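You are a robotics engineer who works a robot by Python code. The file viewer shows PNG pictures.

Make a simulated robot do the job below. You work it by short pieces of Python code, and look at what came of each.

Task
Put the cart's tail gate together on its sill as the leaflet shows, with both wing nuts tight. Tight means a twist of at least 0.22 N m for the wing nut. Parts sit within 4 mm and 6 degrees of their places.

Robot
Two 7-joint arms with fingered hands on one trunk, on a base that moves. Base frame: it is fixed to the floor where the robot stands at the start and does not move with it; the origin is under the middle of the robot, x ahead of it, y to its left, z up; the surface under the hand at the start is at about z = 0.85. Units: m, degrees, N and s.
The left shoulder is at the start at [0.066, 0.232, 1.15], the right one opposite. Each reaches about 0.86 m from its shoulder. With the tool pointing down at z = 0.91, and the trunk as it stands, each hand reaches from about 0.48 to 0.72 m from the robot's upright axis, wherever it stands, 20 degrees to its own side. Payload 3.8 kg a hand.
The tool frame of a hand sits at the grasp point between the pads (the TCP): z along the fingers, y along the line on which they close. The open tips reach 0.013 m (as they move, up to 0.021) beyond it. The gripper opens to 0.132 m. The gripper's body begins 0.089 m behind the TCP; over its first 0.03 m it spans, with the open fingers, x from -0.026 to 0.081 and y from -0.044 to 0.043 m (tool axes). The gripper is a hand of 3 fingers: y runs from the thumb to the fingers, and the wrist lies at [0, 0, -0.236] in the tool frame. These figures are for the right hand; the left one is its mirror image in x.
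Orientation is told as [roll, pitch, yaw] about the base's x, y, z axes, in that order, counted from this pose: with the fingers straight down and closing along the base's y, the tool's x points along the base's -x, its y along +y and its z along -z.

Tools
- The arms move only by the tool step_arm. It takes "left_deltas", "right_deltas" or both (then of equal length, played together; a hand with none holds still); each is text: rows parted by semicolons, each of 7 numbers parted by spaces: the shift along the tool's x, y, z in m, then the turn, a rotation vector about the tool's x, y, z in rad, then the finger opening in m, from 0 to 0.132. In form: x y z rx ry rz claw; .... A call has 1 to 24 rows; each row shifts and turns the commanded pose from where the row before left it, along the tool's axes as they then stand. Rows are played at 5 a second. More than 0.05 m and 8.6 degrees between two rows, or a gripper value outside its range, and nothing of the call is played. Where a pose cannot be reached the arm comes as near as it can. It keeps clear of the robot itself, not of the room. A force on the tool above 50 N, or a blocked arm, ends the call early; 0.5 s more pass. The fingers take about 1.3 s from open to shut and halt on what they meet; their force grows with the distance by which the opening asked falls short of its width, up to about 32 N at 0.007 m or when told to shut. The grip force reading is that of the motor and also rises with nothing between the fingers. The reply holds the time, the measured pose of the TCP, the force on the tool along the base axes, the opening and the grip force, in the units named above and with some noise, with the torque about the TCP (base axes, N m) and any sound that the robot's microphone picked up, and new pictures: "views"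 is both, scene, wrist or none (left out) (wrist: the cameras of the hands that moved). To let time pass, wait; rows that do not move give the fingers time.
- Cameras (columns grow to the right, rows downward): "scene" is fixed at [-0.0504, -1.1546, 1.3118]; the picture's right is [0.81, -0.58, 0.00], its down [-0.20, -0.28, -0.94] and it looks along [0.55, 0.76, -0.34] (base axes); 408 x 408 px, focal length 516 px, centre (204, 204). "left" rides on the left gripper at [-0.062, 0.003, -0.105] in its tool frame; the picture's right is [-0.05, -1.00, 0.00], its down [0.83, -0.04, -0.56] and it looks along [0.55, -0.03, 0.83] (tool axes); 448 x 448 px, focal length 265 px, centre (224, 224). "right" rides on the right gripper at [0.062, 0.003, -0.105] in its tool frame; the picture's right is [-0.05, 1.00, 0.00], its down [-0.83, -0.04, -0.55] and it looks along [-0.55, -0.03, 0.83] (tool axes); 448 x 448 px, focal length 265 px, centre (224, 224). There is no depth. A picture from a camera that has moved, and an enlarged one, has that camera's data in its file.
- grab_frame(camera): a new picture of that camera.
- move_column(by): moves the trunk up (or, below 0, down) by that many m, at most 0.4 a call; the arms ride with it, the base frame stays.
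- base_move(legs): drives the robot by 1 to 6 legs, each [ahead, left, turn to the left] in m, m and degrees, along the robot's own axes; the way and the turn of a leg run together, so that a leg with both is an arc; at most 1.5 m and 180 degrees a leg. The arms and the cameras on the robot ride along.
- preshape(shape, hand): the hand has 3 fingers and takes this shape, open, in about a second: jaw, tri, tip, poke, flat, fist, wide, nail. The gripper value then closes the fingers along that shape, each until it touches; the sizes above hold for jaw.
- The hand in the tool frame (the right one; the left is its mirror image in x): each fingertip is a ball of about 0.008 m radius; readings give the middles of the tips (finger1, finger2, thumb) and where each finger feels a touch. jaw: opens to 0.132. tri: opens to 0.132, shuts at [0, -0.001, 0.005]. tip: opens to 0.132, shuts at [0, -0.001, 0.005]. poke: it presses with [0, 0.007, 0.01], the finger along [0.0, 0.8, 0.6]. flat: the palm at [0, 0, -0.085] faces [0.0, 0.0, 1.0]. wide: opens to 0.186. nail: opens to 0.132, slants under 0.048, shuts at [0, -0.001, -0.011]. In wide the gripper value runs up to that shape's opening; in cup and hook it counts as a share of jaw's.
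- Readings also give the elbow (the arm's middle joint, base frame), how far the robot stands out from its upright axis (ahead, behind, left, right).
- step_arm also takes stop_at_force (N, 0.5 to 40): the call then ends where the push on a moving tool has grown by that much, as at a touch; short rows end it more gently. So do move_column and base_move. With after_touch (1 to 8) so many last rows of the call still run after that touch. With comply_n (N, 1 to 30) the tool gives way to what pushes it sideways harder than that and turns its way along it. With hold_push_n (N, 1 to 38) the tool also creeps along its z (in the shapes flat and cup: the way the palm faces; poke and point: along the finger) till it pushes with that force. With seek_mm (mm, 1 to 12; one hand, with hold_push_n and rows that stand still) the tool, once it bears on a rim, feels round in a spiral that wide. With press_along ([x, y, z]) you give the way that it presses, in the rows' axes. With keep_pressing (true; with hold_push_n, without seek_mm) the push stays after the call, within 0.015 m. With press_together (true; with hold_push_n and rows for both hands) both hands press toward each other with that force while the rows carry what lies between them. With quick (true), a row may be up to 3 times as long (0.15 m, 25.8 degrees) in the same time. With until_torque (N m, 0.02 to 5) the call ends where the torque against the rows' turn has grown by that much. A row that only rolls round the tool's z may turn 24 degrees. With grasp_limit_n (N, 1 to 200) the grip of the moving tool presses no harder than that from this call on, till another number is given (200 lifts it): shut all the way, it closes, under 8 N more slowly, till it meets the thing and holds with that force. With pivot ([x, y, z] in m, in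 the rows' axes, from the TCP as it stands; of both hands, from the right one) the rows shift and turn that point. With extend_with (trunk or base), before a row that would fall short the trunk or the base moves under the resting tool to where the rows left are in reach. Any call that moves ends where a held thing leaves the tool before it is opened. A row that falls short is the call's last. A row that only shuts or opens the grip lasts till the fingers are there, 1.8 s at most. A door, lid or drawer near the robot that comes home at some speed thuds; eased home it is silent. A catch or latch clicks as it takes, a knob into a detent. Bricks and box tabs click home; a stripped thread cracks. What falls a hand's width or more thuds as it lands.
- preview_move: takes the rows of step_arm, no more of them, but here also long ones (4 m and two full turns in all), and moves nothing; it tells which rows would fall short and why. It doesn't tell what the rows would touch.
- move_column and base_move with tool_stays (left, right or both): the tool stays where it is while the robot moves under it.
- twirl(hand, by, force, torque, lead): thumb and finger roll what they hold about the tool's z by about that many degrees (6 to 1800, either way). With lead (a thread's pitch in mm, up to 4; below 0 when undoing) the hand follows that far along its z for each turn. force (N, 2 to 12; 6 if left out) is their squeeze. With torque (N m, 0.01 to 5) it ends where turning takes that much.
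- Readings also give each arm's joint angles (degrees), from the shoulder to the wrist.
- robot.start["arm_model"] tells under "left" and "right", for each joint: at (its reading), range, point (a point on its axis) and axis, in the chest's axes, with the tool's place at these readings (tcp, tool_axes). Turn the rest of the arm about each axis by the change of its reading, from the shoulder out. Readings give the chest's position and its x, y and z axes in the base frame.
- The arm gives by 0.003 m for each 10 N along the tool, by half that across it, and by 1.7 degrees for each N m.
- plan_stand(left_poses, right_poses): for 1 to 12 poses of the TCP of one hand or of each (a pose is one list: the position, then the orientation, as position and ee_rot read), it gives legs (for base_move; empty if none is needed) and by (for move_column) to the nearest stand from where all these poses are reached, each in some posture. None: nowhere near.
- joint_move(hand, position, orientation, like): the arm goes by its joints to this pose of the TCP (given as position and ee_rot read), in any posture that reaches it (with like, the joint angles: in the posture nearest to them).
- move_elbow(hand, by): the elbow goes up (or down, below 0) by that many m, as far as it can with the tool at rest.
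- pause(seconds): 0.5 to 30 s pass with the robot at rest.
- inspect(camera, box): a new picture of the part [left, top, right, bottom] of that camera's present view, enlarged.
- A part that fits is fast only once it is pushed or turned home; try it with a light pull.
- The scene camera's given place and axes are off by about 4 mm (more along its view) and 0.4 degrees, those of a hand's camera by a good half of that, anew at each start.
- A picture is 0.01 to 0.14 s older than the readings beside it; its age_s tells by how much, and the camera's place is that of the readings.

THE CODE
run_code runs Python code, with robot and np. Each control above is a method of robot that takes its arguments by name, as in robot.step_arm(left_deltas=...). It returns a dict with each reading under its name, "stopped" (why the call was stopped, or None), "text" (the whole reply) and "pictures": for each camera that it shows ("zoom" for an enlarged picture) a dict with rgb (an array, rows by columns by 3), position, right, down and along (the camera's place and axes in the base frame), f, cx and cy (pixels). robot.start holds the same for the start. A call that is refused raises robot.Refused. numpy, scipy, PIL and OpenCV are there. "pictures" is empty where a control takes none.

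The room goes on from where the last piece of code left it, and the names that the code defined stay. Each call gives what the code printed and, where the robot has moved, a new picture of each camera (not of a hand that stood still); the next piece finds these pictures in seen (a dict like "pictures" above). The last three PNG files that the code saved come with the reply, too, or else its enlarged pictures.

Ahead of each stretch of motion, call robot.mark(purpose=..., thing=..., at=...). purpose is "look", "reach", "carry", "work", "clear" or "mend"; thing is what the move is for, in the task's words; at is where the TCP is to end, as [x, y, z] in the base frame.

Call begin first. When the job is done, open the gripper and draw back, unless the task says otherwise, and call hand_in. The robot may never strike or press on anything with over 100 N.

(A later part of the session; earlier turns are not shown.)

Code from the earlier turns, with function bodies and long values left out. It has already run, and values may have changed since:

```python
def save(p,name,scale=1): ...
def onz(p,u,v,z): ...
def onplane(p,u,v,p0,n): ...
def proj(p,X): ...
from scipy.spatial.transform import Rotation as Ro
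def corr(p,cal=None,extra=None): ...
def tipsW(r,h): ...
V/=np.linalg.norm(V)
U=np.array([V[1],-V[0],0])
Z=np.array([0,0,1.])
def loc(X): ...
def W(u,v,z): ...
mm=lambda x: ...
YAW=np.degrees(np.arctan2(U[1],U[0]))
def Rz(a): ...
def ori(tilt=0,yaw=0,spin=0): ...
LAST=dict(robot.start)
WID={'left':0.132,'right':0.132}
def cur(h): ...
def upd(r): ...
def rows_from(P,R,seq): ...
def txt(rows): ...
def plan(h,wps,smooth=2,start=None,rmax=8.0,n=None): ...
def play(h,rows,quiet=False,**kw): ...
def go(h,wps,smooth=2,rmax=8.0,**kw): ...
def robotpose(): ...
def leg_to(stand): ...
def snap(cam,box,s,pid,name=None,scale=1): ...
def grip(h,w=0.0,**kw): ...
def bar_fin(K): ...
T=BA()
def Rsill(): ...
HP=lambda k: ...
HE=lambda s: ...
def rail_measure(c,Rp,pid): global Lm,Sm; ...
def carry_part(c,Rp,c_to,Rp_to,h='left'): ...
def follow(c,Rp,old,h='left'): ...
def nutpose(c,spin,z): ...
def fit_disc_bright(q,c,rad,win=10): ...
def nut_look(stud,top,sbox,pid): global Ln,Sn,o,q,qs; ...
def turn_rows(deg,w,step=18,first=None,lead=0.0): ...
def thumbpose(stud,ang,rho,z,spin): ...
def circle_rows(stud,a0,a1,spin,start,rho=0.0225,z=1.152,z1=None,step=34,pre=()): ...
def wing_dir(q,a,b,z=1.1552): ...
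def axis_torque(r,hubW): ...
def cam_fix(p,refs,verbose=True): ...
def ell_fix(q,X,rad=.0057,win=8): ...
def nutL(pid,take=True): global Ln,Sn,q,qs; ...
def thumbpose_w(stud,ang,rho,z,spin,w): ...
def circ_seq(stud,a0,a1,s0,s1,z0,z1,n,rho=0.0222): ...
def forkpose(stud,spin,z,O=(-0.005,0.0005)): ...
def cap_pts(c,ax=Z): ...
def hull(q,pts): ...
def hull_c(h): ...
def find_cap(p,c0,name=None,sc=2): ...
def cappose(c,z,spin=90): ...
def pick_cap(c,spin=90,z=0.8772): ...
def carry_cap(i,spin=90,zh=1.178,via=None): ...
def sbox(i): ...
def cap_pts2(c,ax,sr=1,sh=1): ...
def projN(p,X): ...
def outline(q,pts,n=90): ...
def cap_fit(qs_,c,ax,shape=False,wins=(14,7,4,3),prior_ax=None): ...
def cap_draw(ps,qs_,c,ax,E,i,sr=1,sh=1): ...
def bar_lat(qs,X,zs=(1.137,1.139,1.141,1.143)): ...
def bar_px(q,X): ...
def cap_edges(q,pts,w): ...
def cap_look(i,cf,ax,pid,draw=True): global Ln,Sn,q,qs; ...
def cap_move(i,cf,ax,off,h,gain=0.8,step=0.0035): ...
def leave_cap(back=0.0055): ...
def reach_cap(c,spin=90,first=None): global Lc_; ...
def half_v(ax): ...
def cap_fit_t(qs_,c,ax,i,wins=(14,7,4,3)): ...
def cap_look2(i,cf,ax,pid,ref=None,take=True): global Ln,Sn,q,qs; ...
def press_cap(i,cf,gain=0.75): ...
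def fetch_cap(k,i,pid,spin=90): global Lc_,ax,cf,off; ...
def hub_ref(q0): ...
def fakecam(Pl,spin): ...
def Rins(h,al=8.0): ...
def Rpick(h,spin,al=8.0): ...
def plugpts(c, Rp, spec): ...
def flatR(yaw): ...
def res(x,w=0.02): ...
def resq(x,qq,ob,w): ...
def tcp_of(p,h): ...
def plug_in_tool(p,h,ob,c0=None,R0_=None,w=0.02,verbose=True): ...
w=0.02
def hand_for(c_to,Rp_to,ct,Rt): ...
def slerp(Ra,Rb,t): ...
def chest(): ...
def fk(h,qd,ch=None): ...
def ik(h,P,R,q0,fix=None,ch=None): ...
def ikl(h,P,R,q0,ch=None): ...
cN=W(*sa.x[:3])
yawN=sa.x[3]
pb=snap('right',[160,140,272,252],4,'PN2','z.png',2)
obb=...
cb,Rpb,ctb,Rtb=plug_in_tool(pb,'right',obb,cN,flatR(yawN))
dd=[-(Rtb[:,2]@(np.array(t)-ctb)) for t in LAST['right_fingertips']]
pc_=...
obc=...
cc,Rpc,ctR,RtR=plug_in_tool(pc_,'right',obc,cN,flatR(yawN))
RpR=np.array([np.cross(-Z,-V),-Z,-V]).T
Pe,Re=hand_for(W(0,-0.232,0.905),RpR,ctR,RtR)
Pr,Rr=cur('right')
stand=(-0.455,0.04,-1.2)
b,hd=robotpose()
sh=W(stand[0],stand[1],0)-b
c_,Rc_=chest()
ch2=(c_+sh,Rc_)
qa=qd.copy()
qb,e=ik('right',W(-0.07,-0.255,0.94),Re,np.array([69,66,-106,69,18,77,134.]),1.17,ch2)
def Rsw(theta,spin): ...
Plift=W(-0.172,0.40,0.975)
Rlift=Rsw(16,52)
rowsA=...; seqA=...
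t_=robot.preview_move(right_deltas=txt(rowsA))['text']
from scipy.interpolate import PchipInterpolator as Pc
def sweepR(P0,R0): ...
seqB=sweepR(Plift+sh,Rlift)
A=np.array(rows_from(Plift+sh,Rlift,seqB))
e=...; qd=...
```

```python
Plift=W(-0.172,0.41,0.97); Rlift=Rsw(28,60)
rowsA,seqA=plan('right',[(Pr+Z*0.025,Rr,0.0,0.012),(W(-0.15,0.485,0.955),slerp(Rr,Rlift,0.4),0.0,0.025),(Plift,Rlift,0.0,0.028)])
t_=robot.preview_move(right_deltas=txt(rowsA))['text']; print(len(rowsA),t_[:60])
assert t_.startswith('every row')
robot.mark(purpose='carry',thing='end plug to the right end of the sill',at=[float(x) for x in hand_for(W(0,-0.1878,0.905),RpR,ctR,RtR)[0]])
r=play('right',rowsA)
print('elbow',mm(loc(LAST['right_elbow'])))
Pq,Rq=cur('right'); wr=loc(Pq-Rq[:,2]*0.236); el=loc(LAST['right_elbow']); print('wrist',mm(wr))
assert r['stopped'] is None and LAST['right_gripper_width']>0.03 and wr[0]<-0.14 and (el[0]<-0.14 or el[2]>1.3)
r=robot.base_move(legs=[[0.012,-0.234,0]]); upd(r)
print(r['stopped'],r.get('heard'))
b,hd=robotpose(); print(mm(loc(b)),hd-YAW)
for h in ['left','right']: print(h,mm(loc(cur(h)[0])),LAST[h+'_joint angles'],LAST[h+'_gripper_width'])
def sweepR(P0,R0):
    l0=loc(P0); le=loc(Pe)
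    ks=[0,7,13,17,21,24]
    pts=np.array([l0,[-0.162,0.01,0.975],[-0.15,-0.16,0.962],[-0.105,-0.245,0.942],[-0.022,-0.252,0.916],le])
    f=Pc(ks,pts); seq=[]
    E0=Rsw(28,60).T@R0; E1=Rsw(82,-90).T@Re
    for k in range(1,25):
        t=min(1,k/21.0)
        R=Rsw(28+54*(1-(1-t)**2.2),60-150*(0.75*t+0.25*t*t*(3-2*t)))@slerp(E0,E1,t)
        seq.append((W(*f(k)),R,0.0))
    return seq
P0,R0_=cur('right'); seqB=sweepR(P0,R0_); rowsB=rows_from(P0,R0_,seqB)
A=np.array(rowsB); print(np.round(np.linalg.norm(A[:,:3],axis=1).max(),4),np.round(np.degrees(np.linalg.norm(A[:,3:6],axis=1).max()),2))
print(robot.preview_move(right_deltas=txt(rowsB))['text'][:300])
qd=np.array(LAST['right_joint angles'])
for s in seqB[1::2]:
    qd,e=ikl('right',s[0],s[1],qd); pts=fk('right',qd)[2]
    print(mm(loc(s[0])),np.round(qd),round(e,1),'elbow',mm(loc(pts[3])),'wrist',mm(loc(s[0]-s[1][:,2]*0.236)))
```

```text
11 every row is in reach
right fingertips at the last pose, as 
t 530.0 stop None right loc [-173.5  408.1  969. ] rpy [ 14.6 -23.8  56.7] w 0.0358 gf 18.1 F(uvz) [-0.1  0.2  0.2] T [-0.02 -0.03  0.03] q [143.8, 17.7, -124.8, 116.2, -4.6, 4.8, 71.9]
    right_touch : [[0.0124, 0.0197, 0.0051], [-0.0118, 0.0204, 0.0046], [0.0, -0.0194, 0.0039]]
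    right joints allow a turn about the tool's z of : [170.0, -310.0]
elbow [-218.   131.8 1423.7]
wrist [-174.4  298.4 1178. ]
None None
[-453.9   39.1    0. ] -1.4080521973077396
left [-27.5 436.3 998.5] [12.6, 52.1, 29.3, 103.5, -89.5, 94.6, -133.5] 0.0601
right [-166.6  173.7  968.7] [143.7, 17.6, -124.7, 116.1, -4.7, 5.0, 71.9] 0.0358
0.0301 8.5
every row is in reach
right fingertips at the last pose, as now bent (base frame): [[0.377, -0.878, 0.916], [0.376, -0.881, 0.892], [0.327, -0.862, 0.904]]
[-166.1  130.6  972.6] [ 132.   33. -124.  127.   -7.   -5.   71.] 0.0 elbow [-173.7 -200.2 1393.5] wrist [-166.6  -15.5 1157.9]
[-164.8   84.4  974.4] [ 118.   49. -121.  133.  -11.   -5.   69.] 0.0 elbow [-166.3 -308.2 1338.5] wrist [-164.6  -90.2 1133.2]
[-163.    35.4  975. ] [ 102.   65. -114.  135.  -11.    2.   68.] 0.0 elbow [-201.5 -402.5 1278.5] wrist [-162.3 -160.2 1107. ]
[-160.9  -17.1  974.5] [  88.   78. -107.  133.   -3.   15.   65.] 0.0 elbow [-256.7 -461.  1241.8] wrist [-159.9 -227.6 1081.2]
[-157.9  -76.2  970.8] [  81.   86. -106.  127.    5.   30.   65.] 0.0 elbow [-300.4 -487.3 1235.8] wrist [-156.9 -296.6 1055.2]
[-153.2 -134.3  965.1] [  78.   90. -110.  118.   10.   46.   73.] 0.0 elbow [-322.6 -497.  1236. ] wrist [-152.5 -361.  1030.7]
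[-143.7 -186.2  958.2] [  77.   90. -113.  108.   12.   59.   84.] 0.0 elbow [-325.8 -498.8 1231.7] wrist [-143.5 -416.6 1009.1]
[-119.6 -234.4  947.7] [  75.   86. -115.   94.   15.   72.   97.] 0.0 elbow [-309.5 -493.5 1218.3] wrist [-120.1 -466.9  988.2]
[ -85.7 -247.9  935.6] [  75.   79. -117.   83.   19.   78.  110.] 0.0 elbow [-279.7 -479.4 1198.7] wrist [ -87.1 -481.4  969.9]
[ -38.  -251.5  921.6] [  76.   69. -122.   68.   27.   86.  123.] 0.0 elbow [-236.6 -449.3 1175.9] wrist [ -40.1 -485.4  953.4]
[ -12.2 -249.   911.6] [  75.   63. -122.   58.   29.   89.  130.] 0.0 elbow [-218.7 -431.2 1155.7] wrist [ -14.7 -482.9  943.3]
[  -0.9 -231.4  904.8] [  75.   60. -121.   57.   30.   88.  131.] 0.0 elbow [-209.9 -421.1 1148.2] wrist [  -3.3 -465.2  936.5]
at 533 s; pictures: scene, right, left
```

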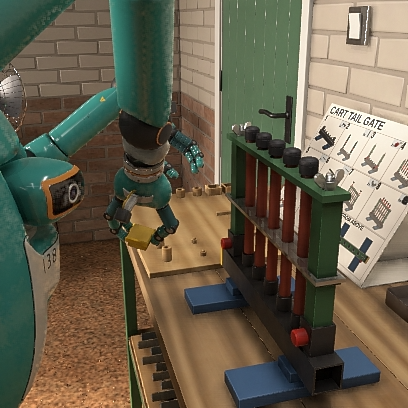

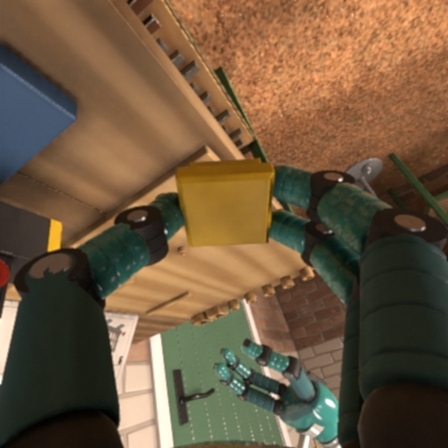

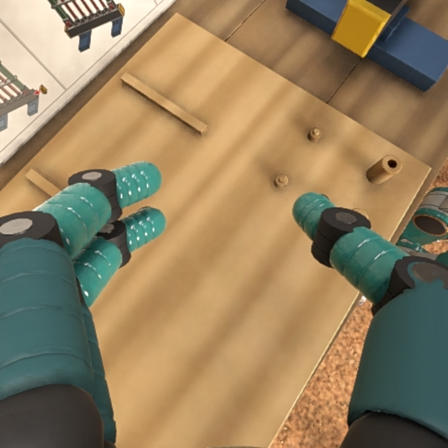

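```python
r=play('right',rowsB)
print('elbow',mm(loc(LAST['right_elbow'])))
pd_=snap('right',[150,80,299,229],6,'PR4','z.png')
pe_=snap('right',[168,140,280,252],4,'PR4b','z2.png',2)
ps=robot.grab_frame(camera='scene')['pictures']['scene']; save(ps,'s.png',2)
```

```text
t 538.5 stop None right loc [   0.9 -230.8  905.4] rpy [  1.6  82.3 -88.8] w 0.0358 gf 18.1 F(uvz) [ 0.3  0.  -0.6] T [-0.    0.01 -0.02] q [71.4, 61.4, -113.1, 56.8, 23.9, 86.1, 134.1]
    right_touch : [[0.0122, 0.0196, 0.0048], [-0.0128, 0.0203, 0.0054], [-0.0002, -0.02, 0.0038]]
    right joints allow a turn about the tool's z of : [40.0, -340.0]
elbow [-219.8 -431.  1140.3]
tile off 1 1 0.0 0.6000000000000227 1589.3 1587.2
at 539 s; pictures: scene, right, z.png, z2.png, s.png
```

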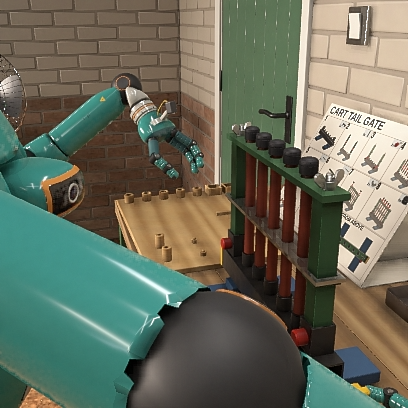

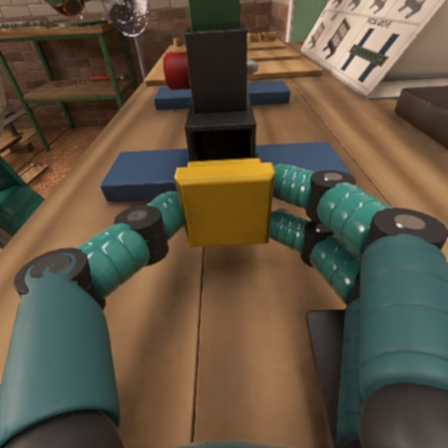

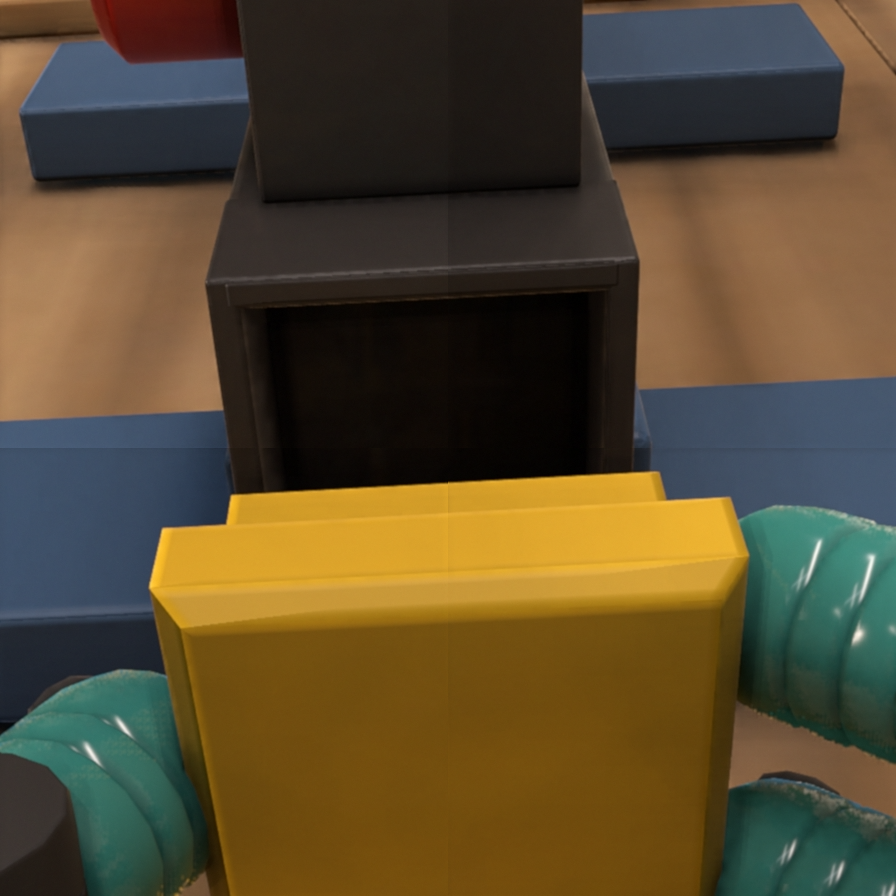

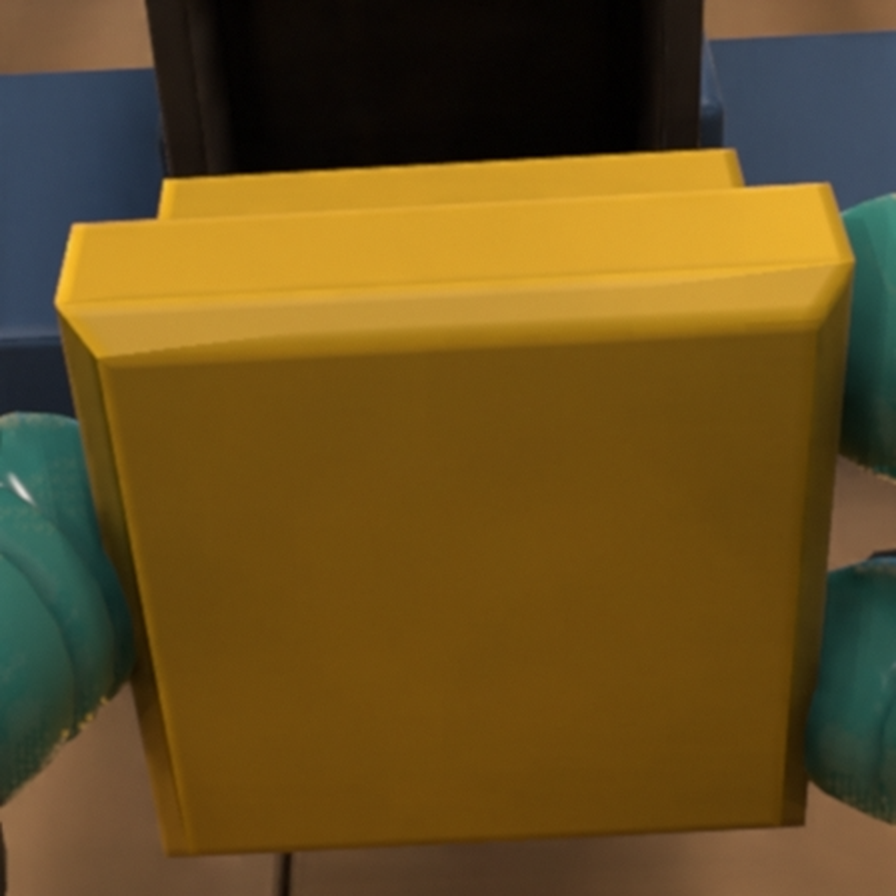

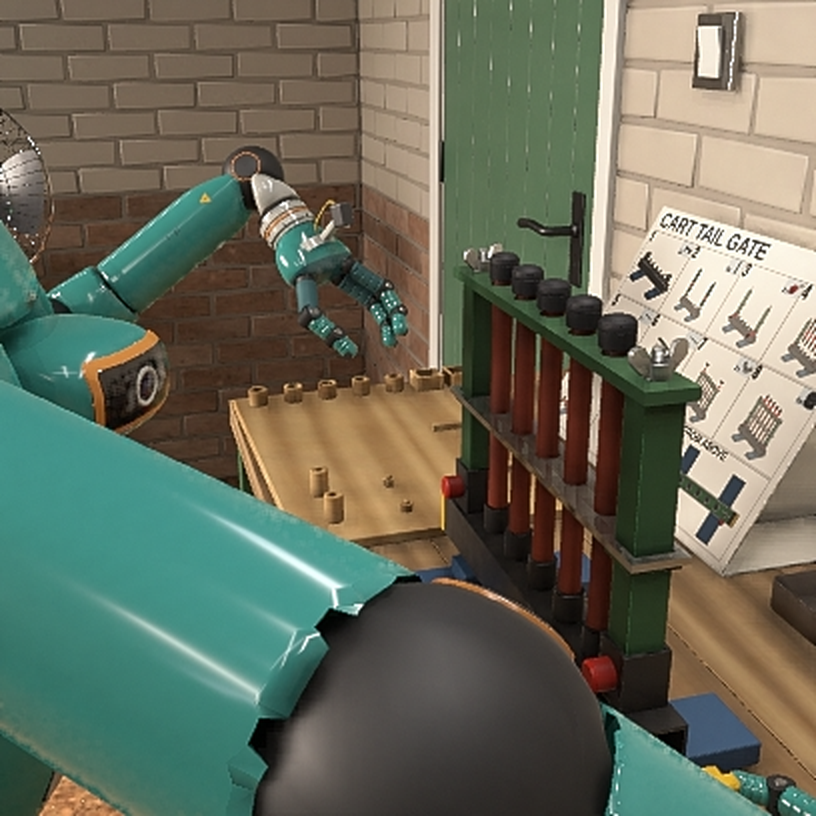

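```python
obe=[((w,-w,0),(55/2,303/2)),((-w,-w,0),(855/2,262/2)),((-w,w,0),(805/2,826/2)),((w,w,0),(166/2,857/2)),((w,-w,-0.0078),(73/2,224/2)),((-w,-w,-0.0078),(829/2,183/2))]
ce,Rpe,ctR,RtR=plug_in_tool(pe_,'right',obe,W(0,-0.232,0.905),RpR)
qd_=corr(pd_); Pp,R_=tcp_of(pd_,'right'); cd=Pp+R_@ctR
print('plug',mm(loc(cd)),'tip',mm(loc(cd-(R_@RtR)[:,2]*0.022)))
for px in [(206,285),(639,262),(233,308),(615,288)]:
    print('tube',mm(loc(onplane(qd_,*px,W(0,-0.18,0.9),V))))
for px in [(231,495),(659,472)]:
    print('plug edge',mm(loc(onplane(qd_,*px,cd+V*0.018,V))))
```

```text
c loc [   1.6 -231.6  904.7] in tool [-0.4  0.7 -0.8] rot(uvz) [-0.1 -0.2  0.2] res [-0.  -0.1 -0.3 -0.8  0.2 -0.1 -0.5 -0.3 -0.   0.6  0.6  0.7]
plug [   1.6 -231.6  904.7] tip [   1.5 -209.6  904.6]
tube [ -19.7 -180.   925. ]
tube [  19.7 -180.   925. ]
tube [ -17.6 -180.   922.7]
tube [  17.6 -180.   922.7]
plug edge [ -15.  -213.6  921.6]
plug edge [  17.8 -213.6  921.7]
at 539 s; pictures: none, as the robot has not moved
```

```python
Pr,Rr=cur('right')
r=go('right',[(Pr-U*0.0012+V*0.0255+Z*0.0002,Rr,0.0,0.008)],stop_at_force=5)
pf=snap('right',[168,110,280,222],4,'PR5','z.png',2)
```

```text
t 540.3 stop None right loc [   0.3 -205.4  905.3] rpy [  1.8  82.2 -88.7] w 0.0358 gf 17.5 F(uvz) [ 0.4 -0.4 -0.5] T [ 0.02 -0.02  0.01] q [72.5, 61.9, -112.6, 62.7, 23.8, 80.9, 133.2]
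    right_touch : [[0.0124, 0.0196, 0.0048], [-0.0124, 0.0193, 0.0049], [0.0004, -0.0202, 0.004]]
    right joints allow a turn about the tool's z of : [50.0, -340.0]
at 540 s; pictures: scene, right, z.png
```

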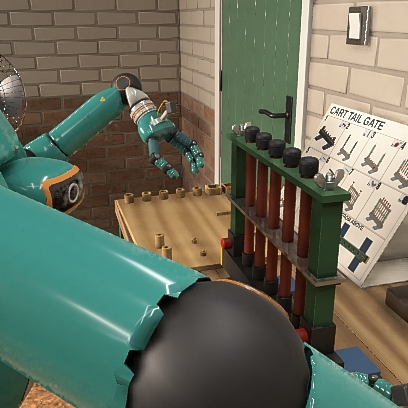

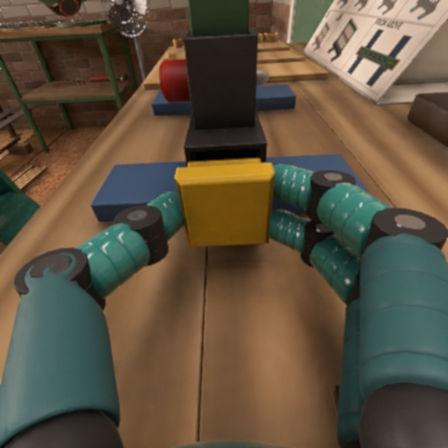

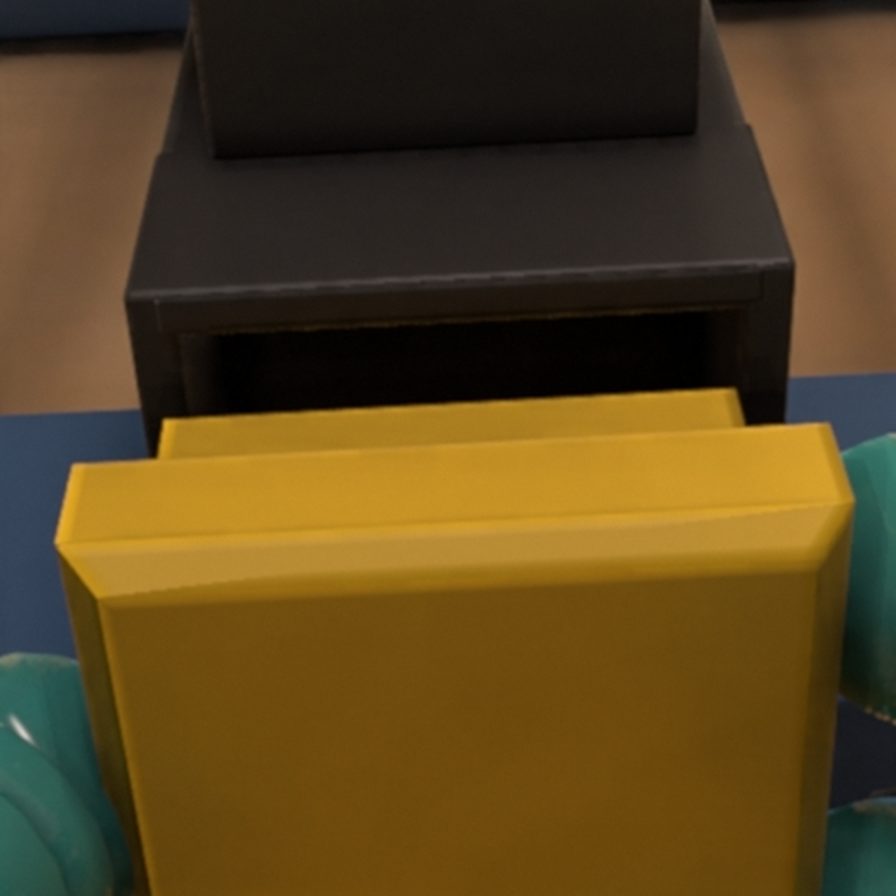

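```python
qf=corr(pf); Pp,R_=tcp_of(pf,'right'); cf=Pp+R_@ctR
print('plug',mm(loc(cf)))
tb=[loc(onplane(qf,px[0]/2,px[1]/2,W(0,-0.18,0.9),V)) for px in [(124,298),(795,261),(168,335),(755,304)]]
pe2=[loc(onplane(qf,px[0]/2,px[1]/2,cf+V*0.018,V)) for px in [(163,419),(734,388)]]
print(mm(tb),mm(pe2))
du=(tb[0][0]+tb[1][0])/2-(pe2[0][0]+pe2[1][0])/2
dz=((tb[2][2]+tb[3][2])/2-0.00735-0.01)-((pe2[0][2]+pe2[1][2])/2-0.0165)
dv=-0.1878-loc(cf)[1]
print(mm([du,dv,dz]))
assert abs(du)<0.002 and abs(dz)<0.002
Pr,Rr=cur('right')
P1=Pr+U*du*0.8+Z*dz*0.8+V*0.004
L_=dv-0.004+0.0085
robot.mark(purpose='work',thing='press the end plug into the right end of the sill',at=[float(x) for x in P1+V*(dv-0.004)])
seq=[(P1,Rr,0.0)]+[(P1+V*L_*k/8,Rr,0.0) for k in range(1,9)]
r=play('right',rows_from(Pr,Rr,seq),stop_at_force=17)
print(r.get('heard'))
pg=snap('right',[168,110,280,222],4,'PR6','z.png',2)
```

```text
plug [   0.1 -205.9  904.8]
[[ -19.2 -180.   925.8]
 [  20.3 -180.   926. ]
 [ -16.9 -180.   923.3]
 [  18.1 -180.   923.4]] [[ -16.7 -187.9  922. ]
 [  16.  -187.9  922.2]]
[ 0.9 18.1  0.4]
t 542.5 stop None right loc [   0.1 -185.8  905.4] rpy [  2.3  82.1 -88.2] w 0.036 gf 18.2 F(uvz) [ -1.1 -11.3   2.4] T [-0.02  0.02  0.02] q [73.3, 61.8, -112.0, 66.3, 24.0, 77.0, 132.9]
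    right_touch : [[0.0111, 0.0207, 0.0042], [-0.0117, 0.0202, 0.0055], [0.0003, -0.0201, 0.0039]]
    right joints allow a turn about the tool's z of : [50.0, -340.0]
    heard : snap
snap
at 542 s; pictures: scene, right, z.png
```

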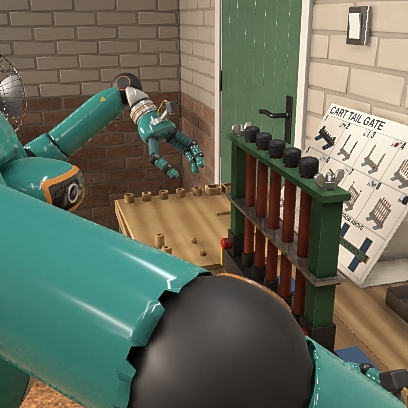

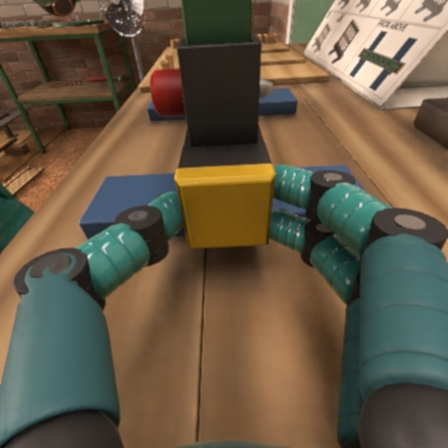

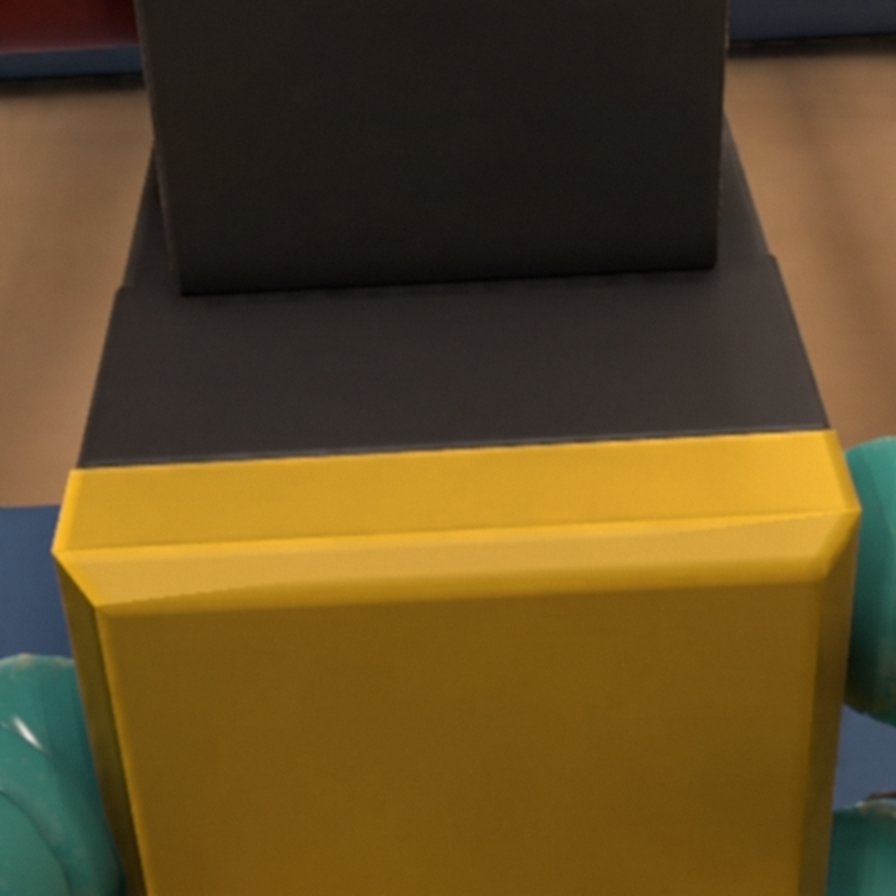

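```python
Pr,Rr=cur('right')
Pa=Pr-V*0.005
Rpk=Rz(-18)@Ro.from_rotvec(U*np.radians(10)).as_matrix()@Rr
Ppk=W(-0.15,-0.255,0.955)
pre=rows_from(Pr,Rr,[(Pa,Rr,0.0),(Pa,Rr,0.058)])
WID['right']=0.058
rows,seq=plan('right',[(Pa-V*0.035+Z*0.008,Rr,0.066,0.014),(W(-0.04,-0.258,0.94),slerp(Rr,Rpk,0.2),0.08,0.025),(Ppk,Rpk,0.11,0.03)],start=(Pa,Rr))
WID['right']=0.0
for s in seq: print(mm(loc(s[0])),round(s[2],3))
t_=robot.preview_move(right_deltas=txt(pre+rows))['text']; print(t_[:60])
assert t_.startswith('every row')
robot.mark(purpose='clear',thing='right end plug',at=[float(x) for x in Ppk])
r=play('right',pre+rows)
ps=robot.grab_frame(camera='scene')['pictures']['scene']; save(ps,'s.png',2)
pr=robot.grab_frame(camera='right')['pictures']['right']; save(pr,'r.png',2)
```

```text
[   0.1 -194.3  906.2] 0.061
[   0.1 -203.5  908.3] 0.064
[  -0.6 -216.5  911.7] 0.068
[  -7.5 -229.8  918. ] 0.074
[ -21.5 -243.1  927.7] 0.08
[ -41.  -253.1  937. ] 0.087
[ -65.6 -257.1  943.3] 0.095
[ -93.9 -256.5  947.4] 0.103
[-122.3 -255.8  951.2] 0.11
[-142.2 -255.2  953.9] 0.11
[-150. -255.  955.] 0.11
every row is in reach
right fingertips at the last pose, as 
t 546.2 stop None right loc [-152.2 -245.5  955.5] rpy [178.4  87.6  69.7] w 0.1074 gf 0.0 F(uvz) [ 0.3  0.5 -0.6] T [ 0.02 -0.    0.02] q [60.6, 92.7, -113.2, 105.5, 34.2, 71.4, 109.2]
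    right joints allow a turn about the tool's z of : [70.0, -290.0]
at 546 s; pictures: scene, right, s.png, r.png
```

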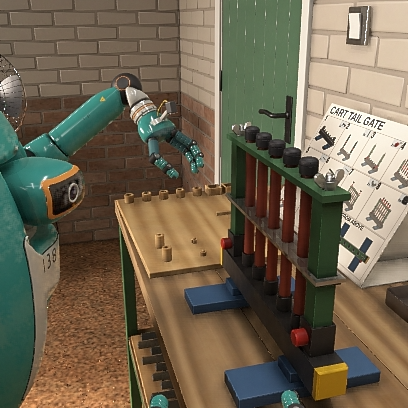

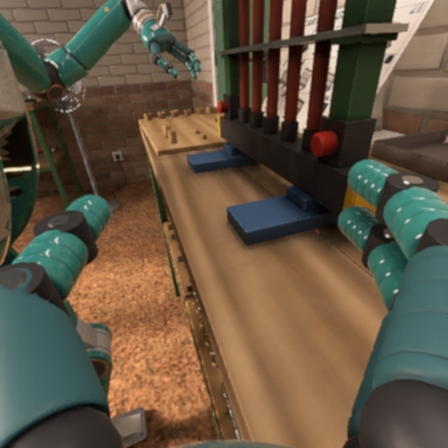

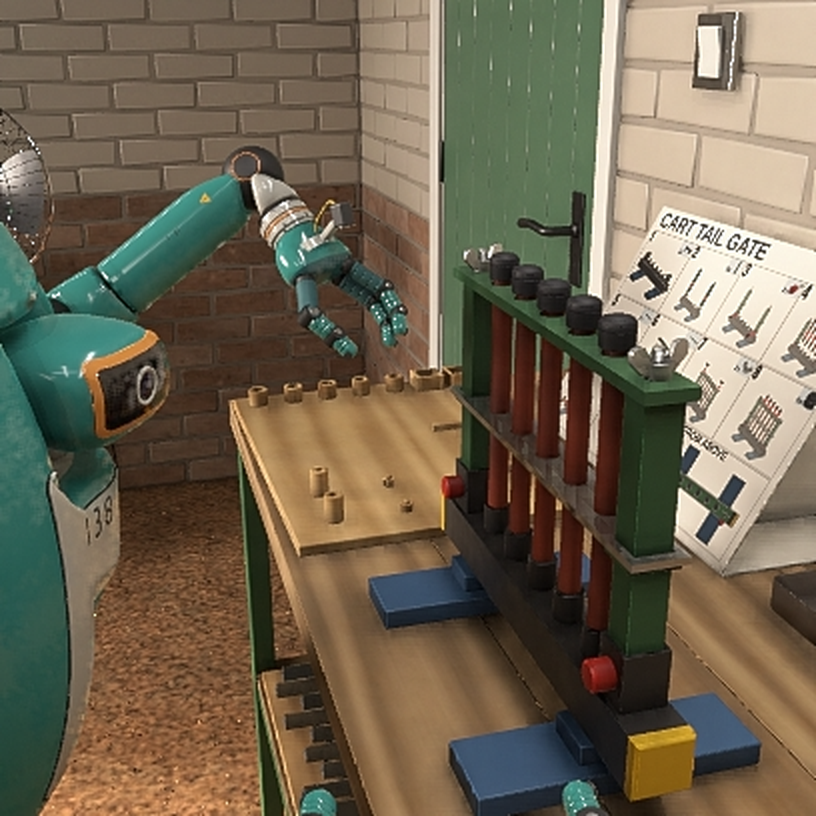

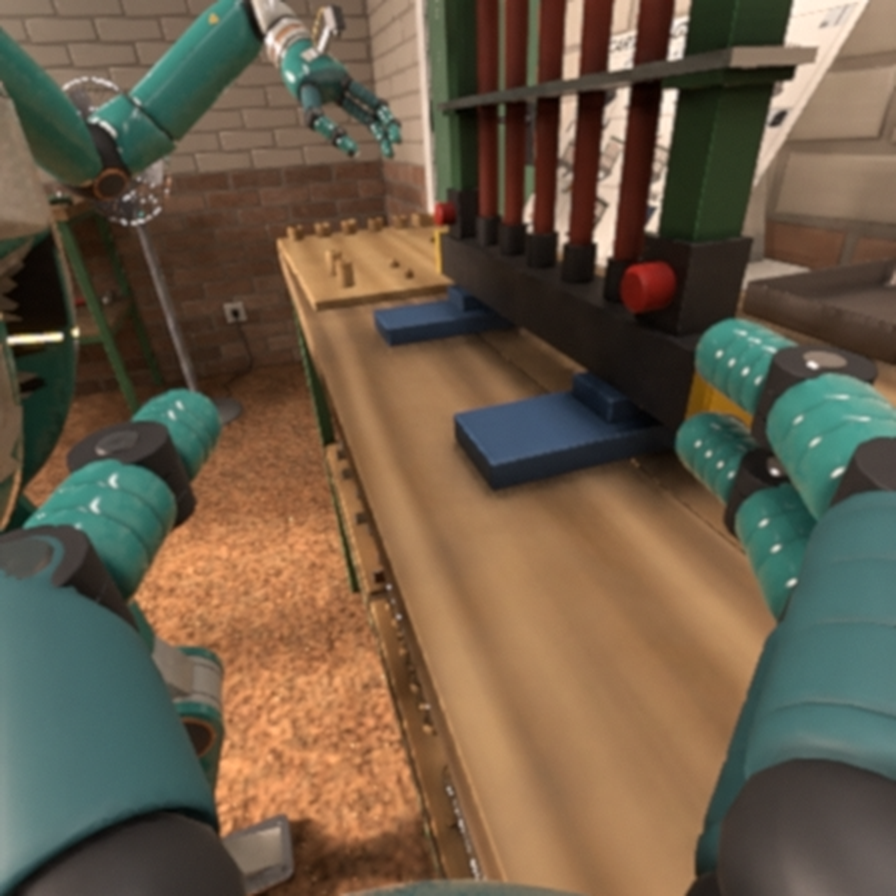

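```python
f1=snap('scene',[220,108,356,244],6,'F1','f1.png')
f2=snap('scene',[204,204,408,408],4,'F2','f2.png')
q1=corr(f1)
# expected top rail outline and bar axes in the sill frame
for nm,X in [('rail FR',W(-0.02,-0.167,1.13)),('rail BR',W(0.02,-0.167,1.13)),('rail FL',W(-0.02,0.167,1.13))]:
    print(nm,np.round(proj(q1,X)))
print({k:(np.round(v,4) if not isinstance(v,dict) else '...') for k,v in T.items()} if len(str(T))<1500 else list(T.keys()))
for h in ['left','right']: print(h,[mm(loc(t)) for t in tipsW(LAST,h)],LAST[h+'_ft_force'],LAST[h+'_gripper_width'])
```

```text
rail FR [609. 552.]
rail BR [810. 532.]
rail FL [ 34. 166.]
['pin1', 'pin2', 'g1', 'g2', 'g3', 'g4', 'g5', 't0', 't2', 't3', 't4', 't5', 't6', 'w1', 's1', 's2', 's3', 's4', 's5', 'pinhole', 'peg1', 'peg2', 'w2', 'pinholeR', 'kFL', 'kBL', 'kBR', 'kFR', 'lFL', 'lBL', 'lBR', 'lFR', 'stud1', 'stud2', 'bar5', 'bar4', 'bar3', 'top1', 'top2', 'top3', 'top4', 'top5', 'studL', 'studR']
left [array([  11. ,  449.2, 1004.9]), array([  1. , 463.4, 987.6]), array([-56.7, 412. , 995.3])] [-0.3, 0.5, 0.3] 0.0601
right [array([ -91.5, -261.2,  967.6]), array([ -90.9, -260.2,  943.7]), array([-211.5, -221.2,  955.8])] [0.5, 0.4, -0.6] 0.1074
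at 546 s; pictures: f1.png, f2.png
```

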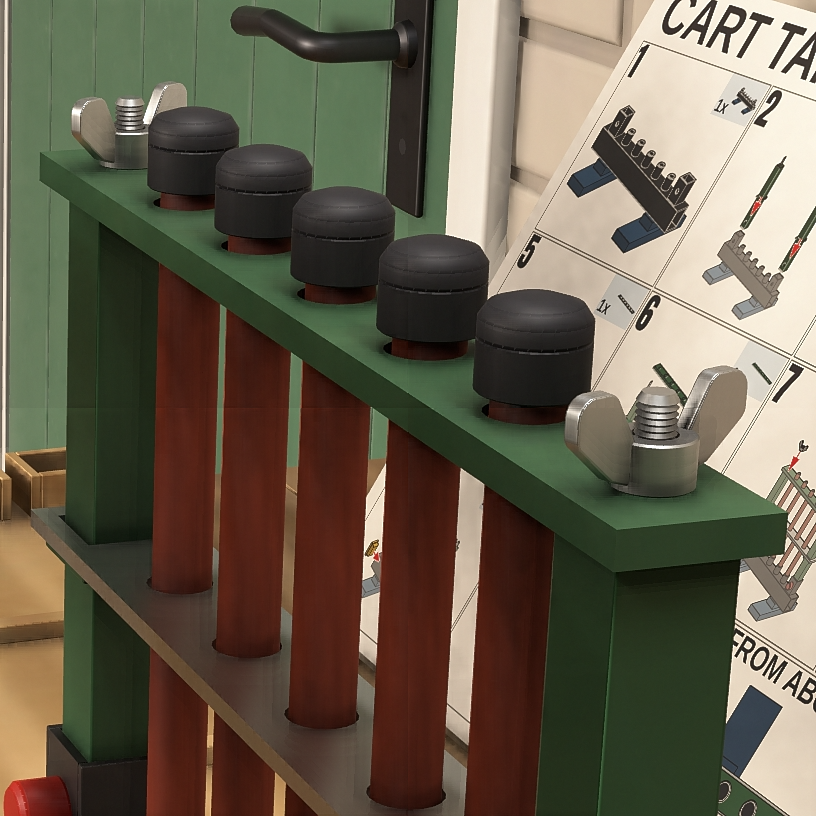

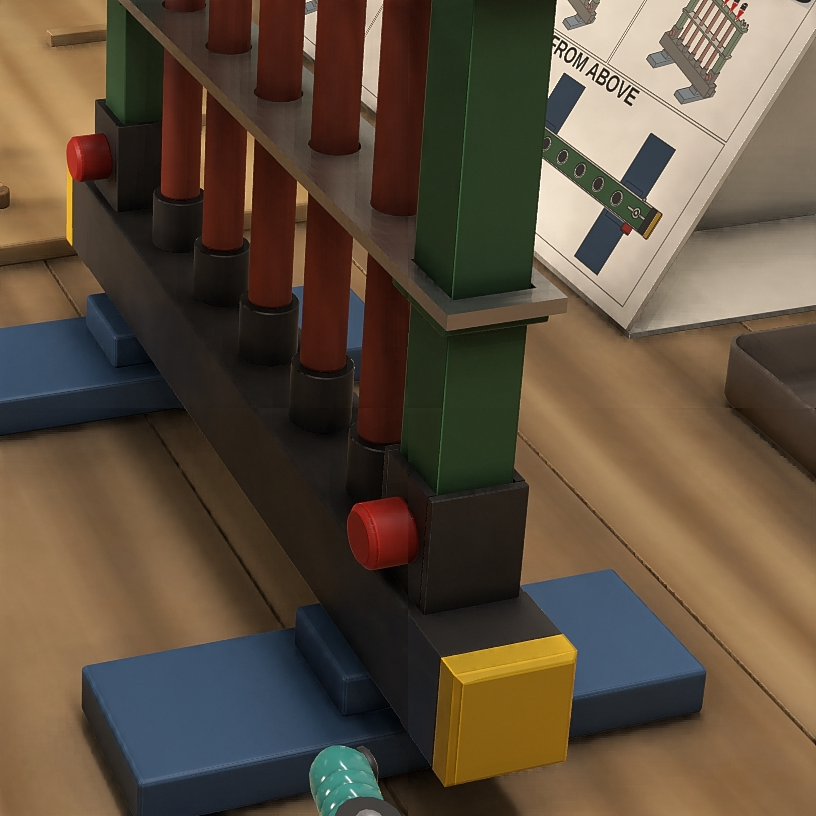

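```python
q2_=corr(f2)
a=[loc(onplane(q1,*px,W(0,-0.167,1.1),V)) for px in [(616,531),(787,514)]]; print('top rail end',mm(a),'centre u',mm((a[0][0]+a[1][0])/2))
b_=[loc(onplane(q2_,*px,W(0,-0.1878,0.9),V)) for px in [(455,672),(577,651)]]; print('plug',mm(b_),'centre u',mm((b_[0][0]+b_[1][0])/2))
zt=(a[0][2]+a[1][2])/2
print('rail FL',mm(loc(onz(q1,40,153,zt))),'FR',mm(loc(onz(q1,616,531,zt))))
m_=[loc(onplane(q2_,*px,W(0,-0.167,1.0),V)) for px in [(447,316),(566,300)]]; print('middle rail end',mm(m_),mm((m_[0][0]+m_[1][0])/2))
s_=[loc(onplane(q2_,*px,W(0,-0.162,0.96),V)) for px in [(431,497),(528,484)]]; print('socket top',mm(s_),mm((s_[0][0]+s_[1][0])/2))
print('studs',mm(loc(onplane(q1,657,392,W(0,-0.146,1.1),V))),mm(loc(onplane(q1,129,99,W(0,0.146,1.1),V))))
for k in ['studL','studR']:
    try: print(k,mm(loc(T[k])))
    except Exception as e: print(k,T[k])
```

```text
top rail end [[ -18.9 -167.  1133.9]
 [  15.  -167.  1133.9]] centre u -1.9
plug [[ -19.  -187.8  925. ]
 [  20.8 -187.8  924.1]] centre u 0.9
rail FL [ -18.7  165.6 1133.9] FR [ -18.9 -167.  1133.9]
middle rail end [[ -19.1 -167.  1030.6]
 [  18.6 -167.  1030.1]] -0.2
socket top [[ -16.9 -162.   967.5]
 [  15.1 -162.   966.3]] -0.9
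studs [  -1.1 -146.  1152.1] [  -0.2  146.  1151.4]
studL [   0.6  147.5 1151.3]
studR [  -0.6 -143.8 1151.3]
at 546 s; pictures: none, as the robot has not moved
```

Request:
hand_in()

```text
Handed in.
```

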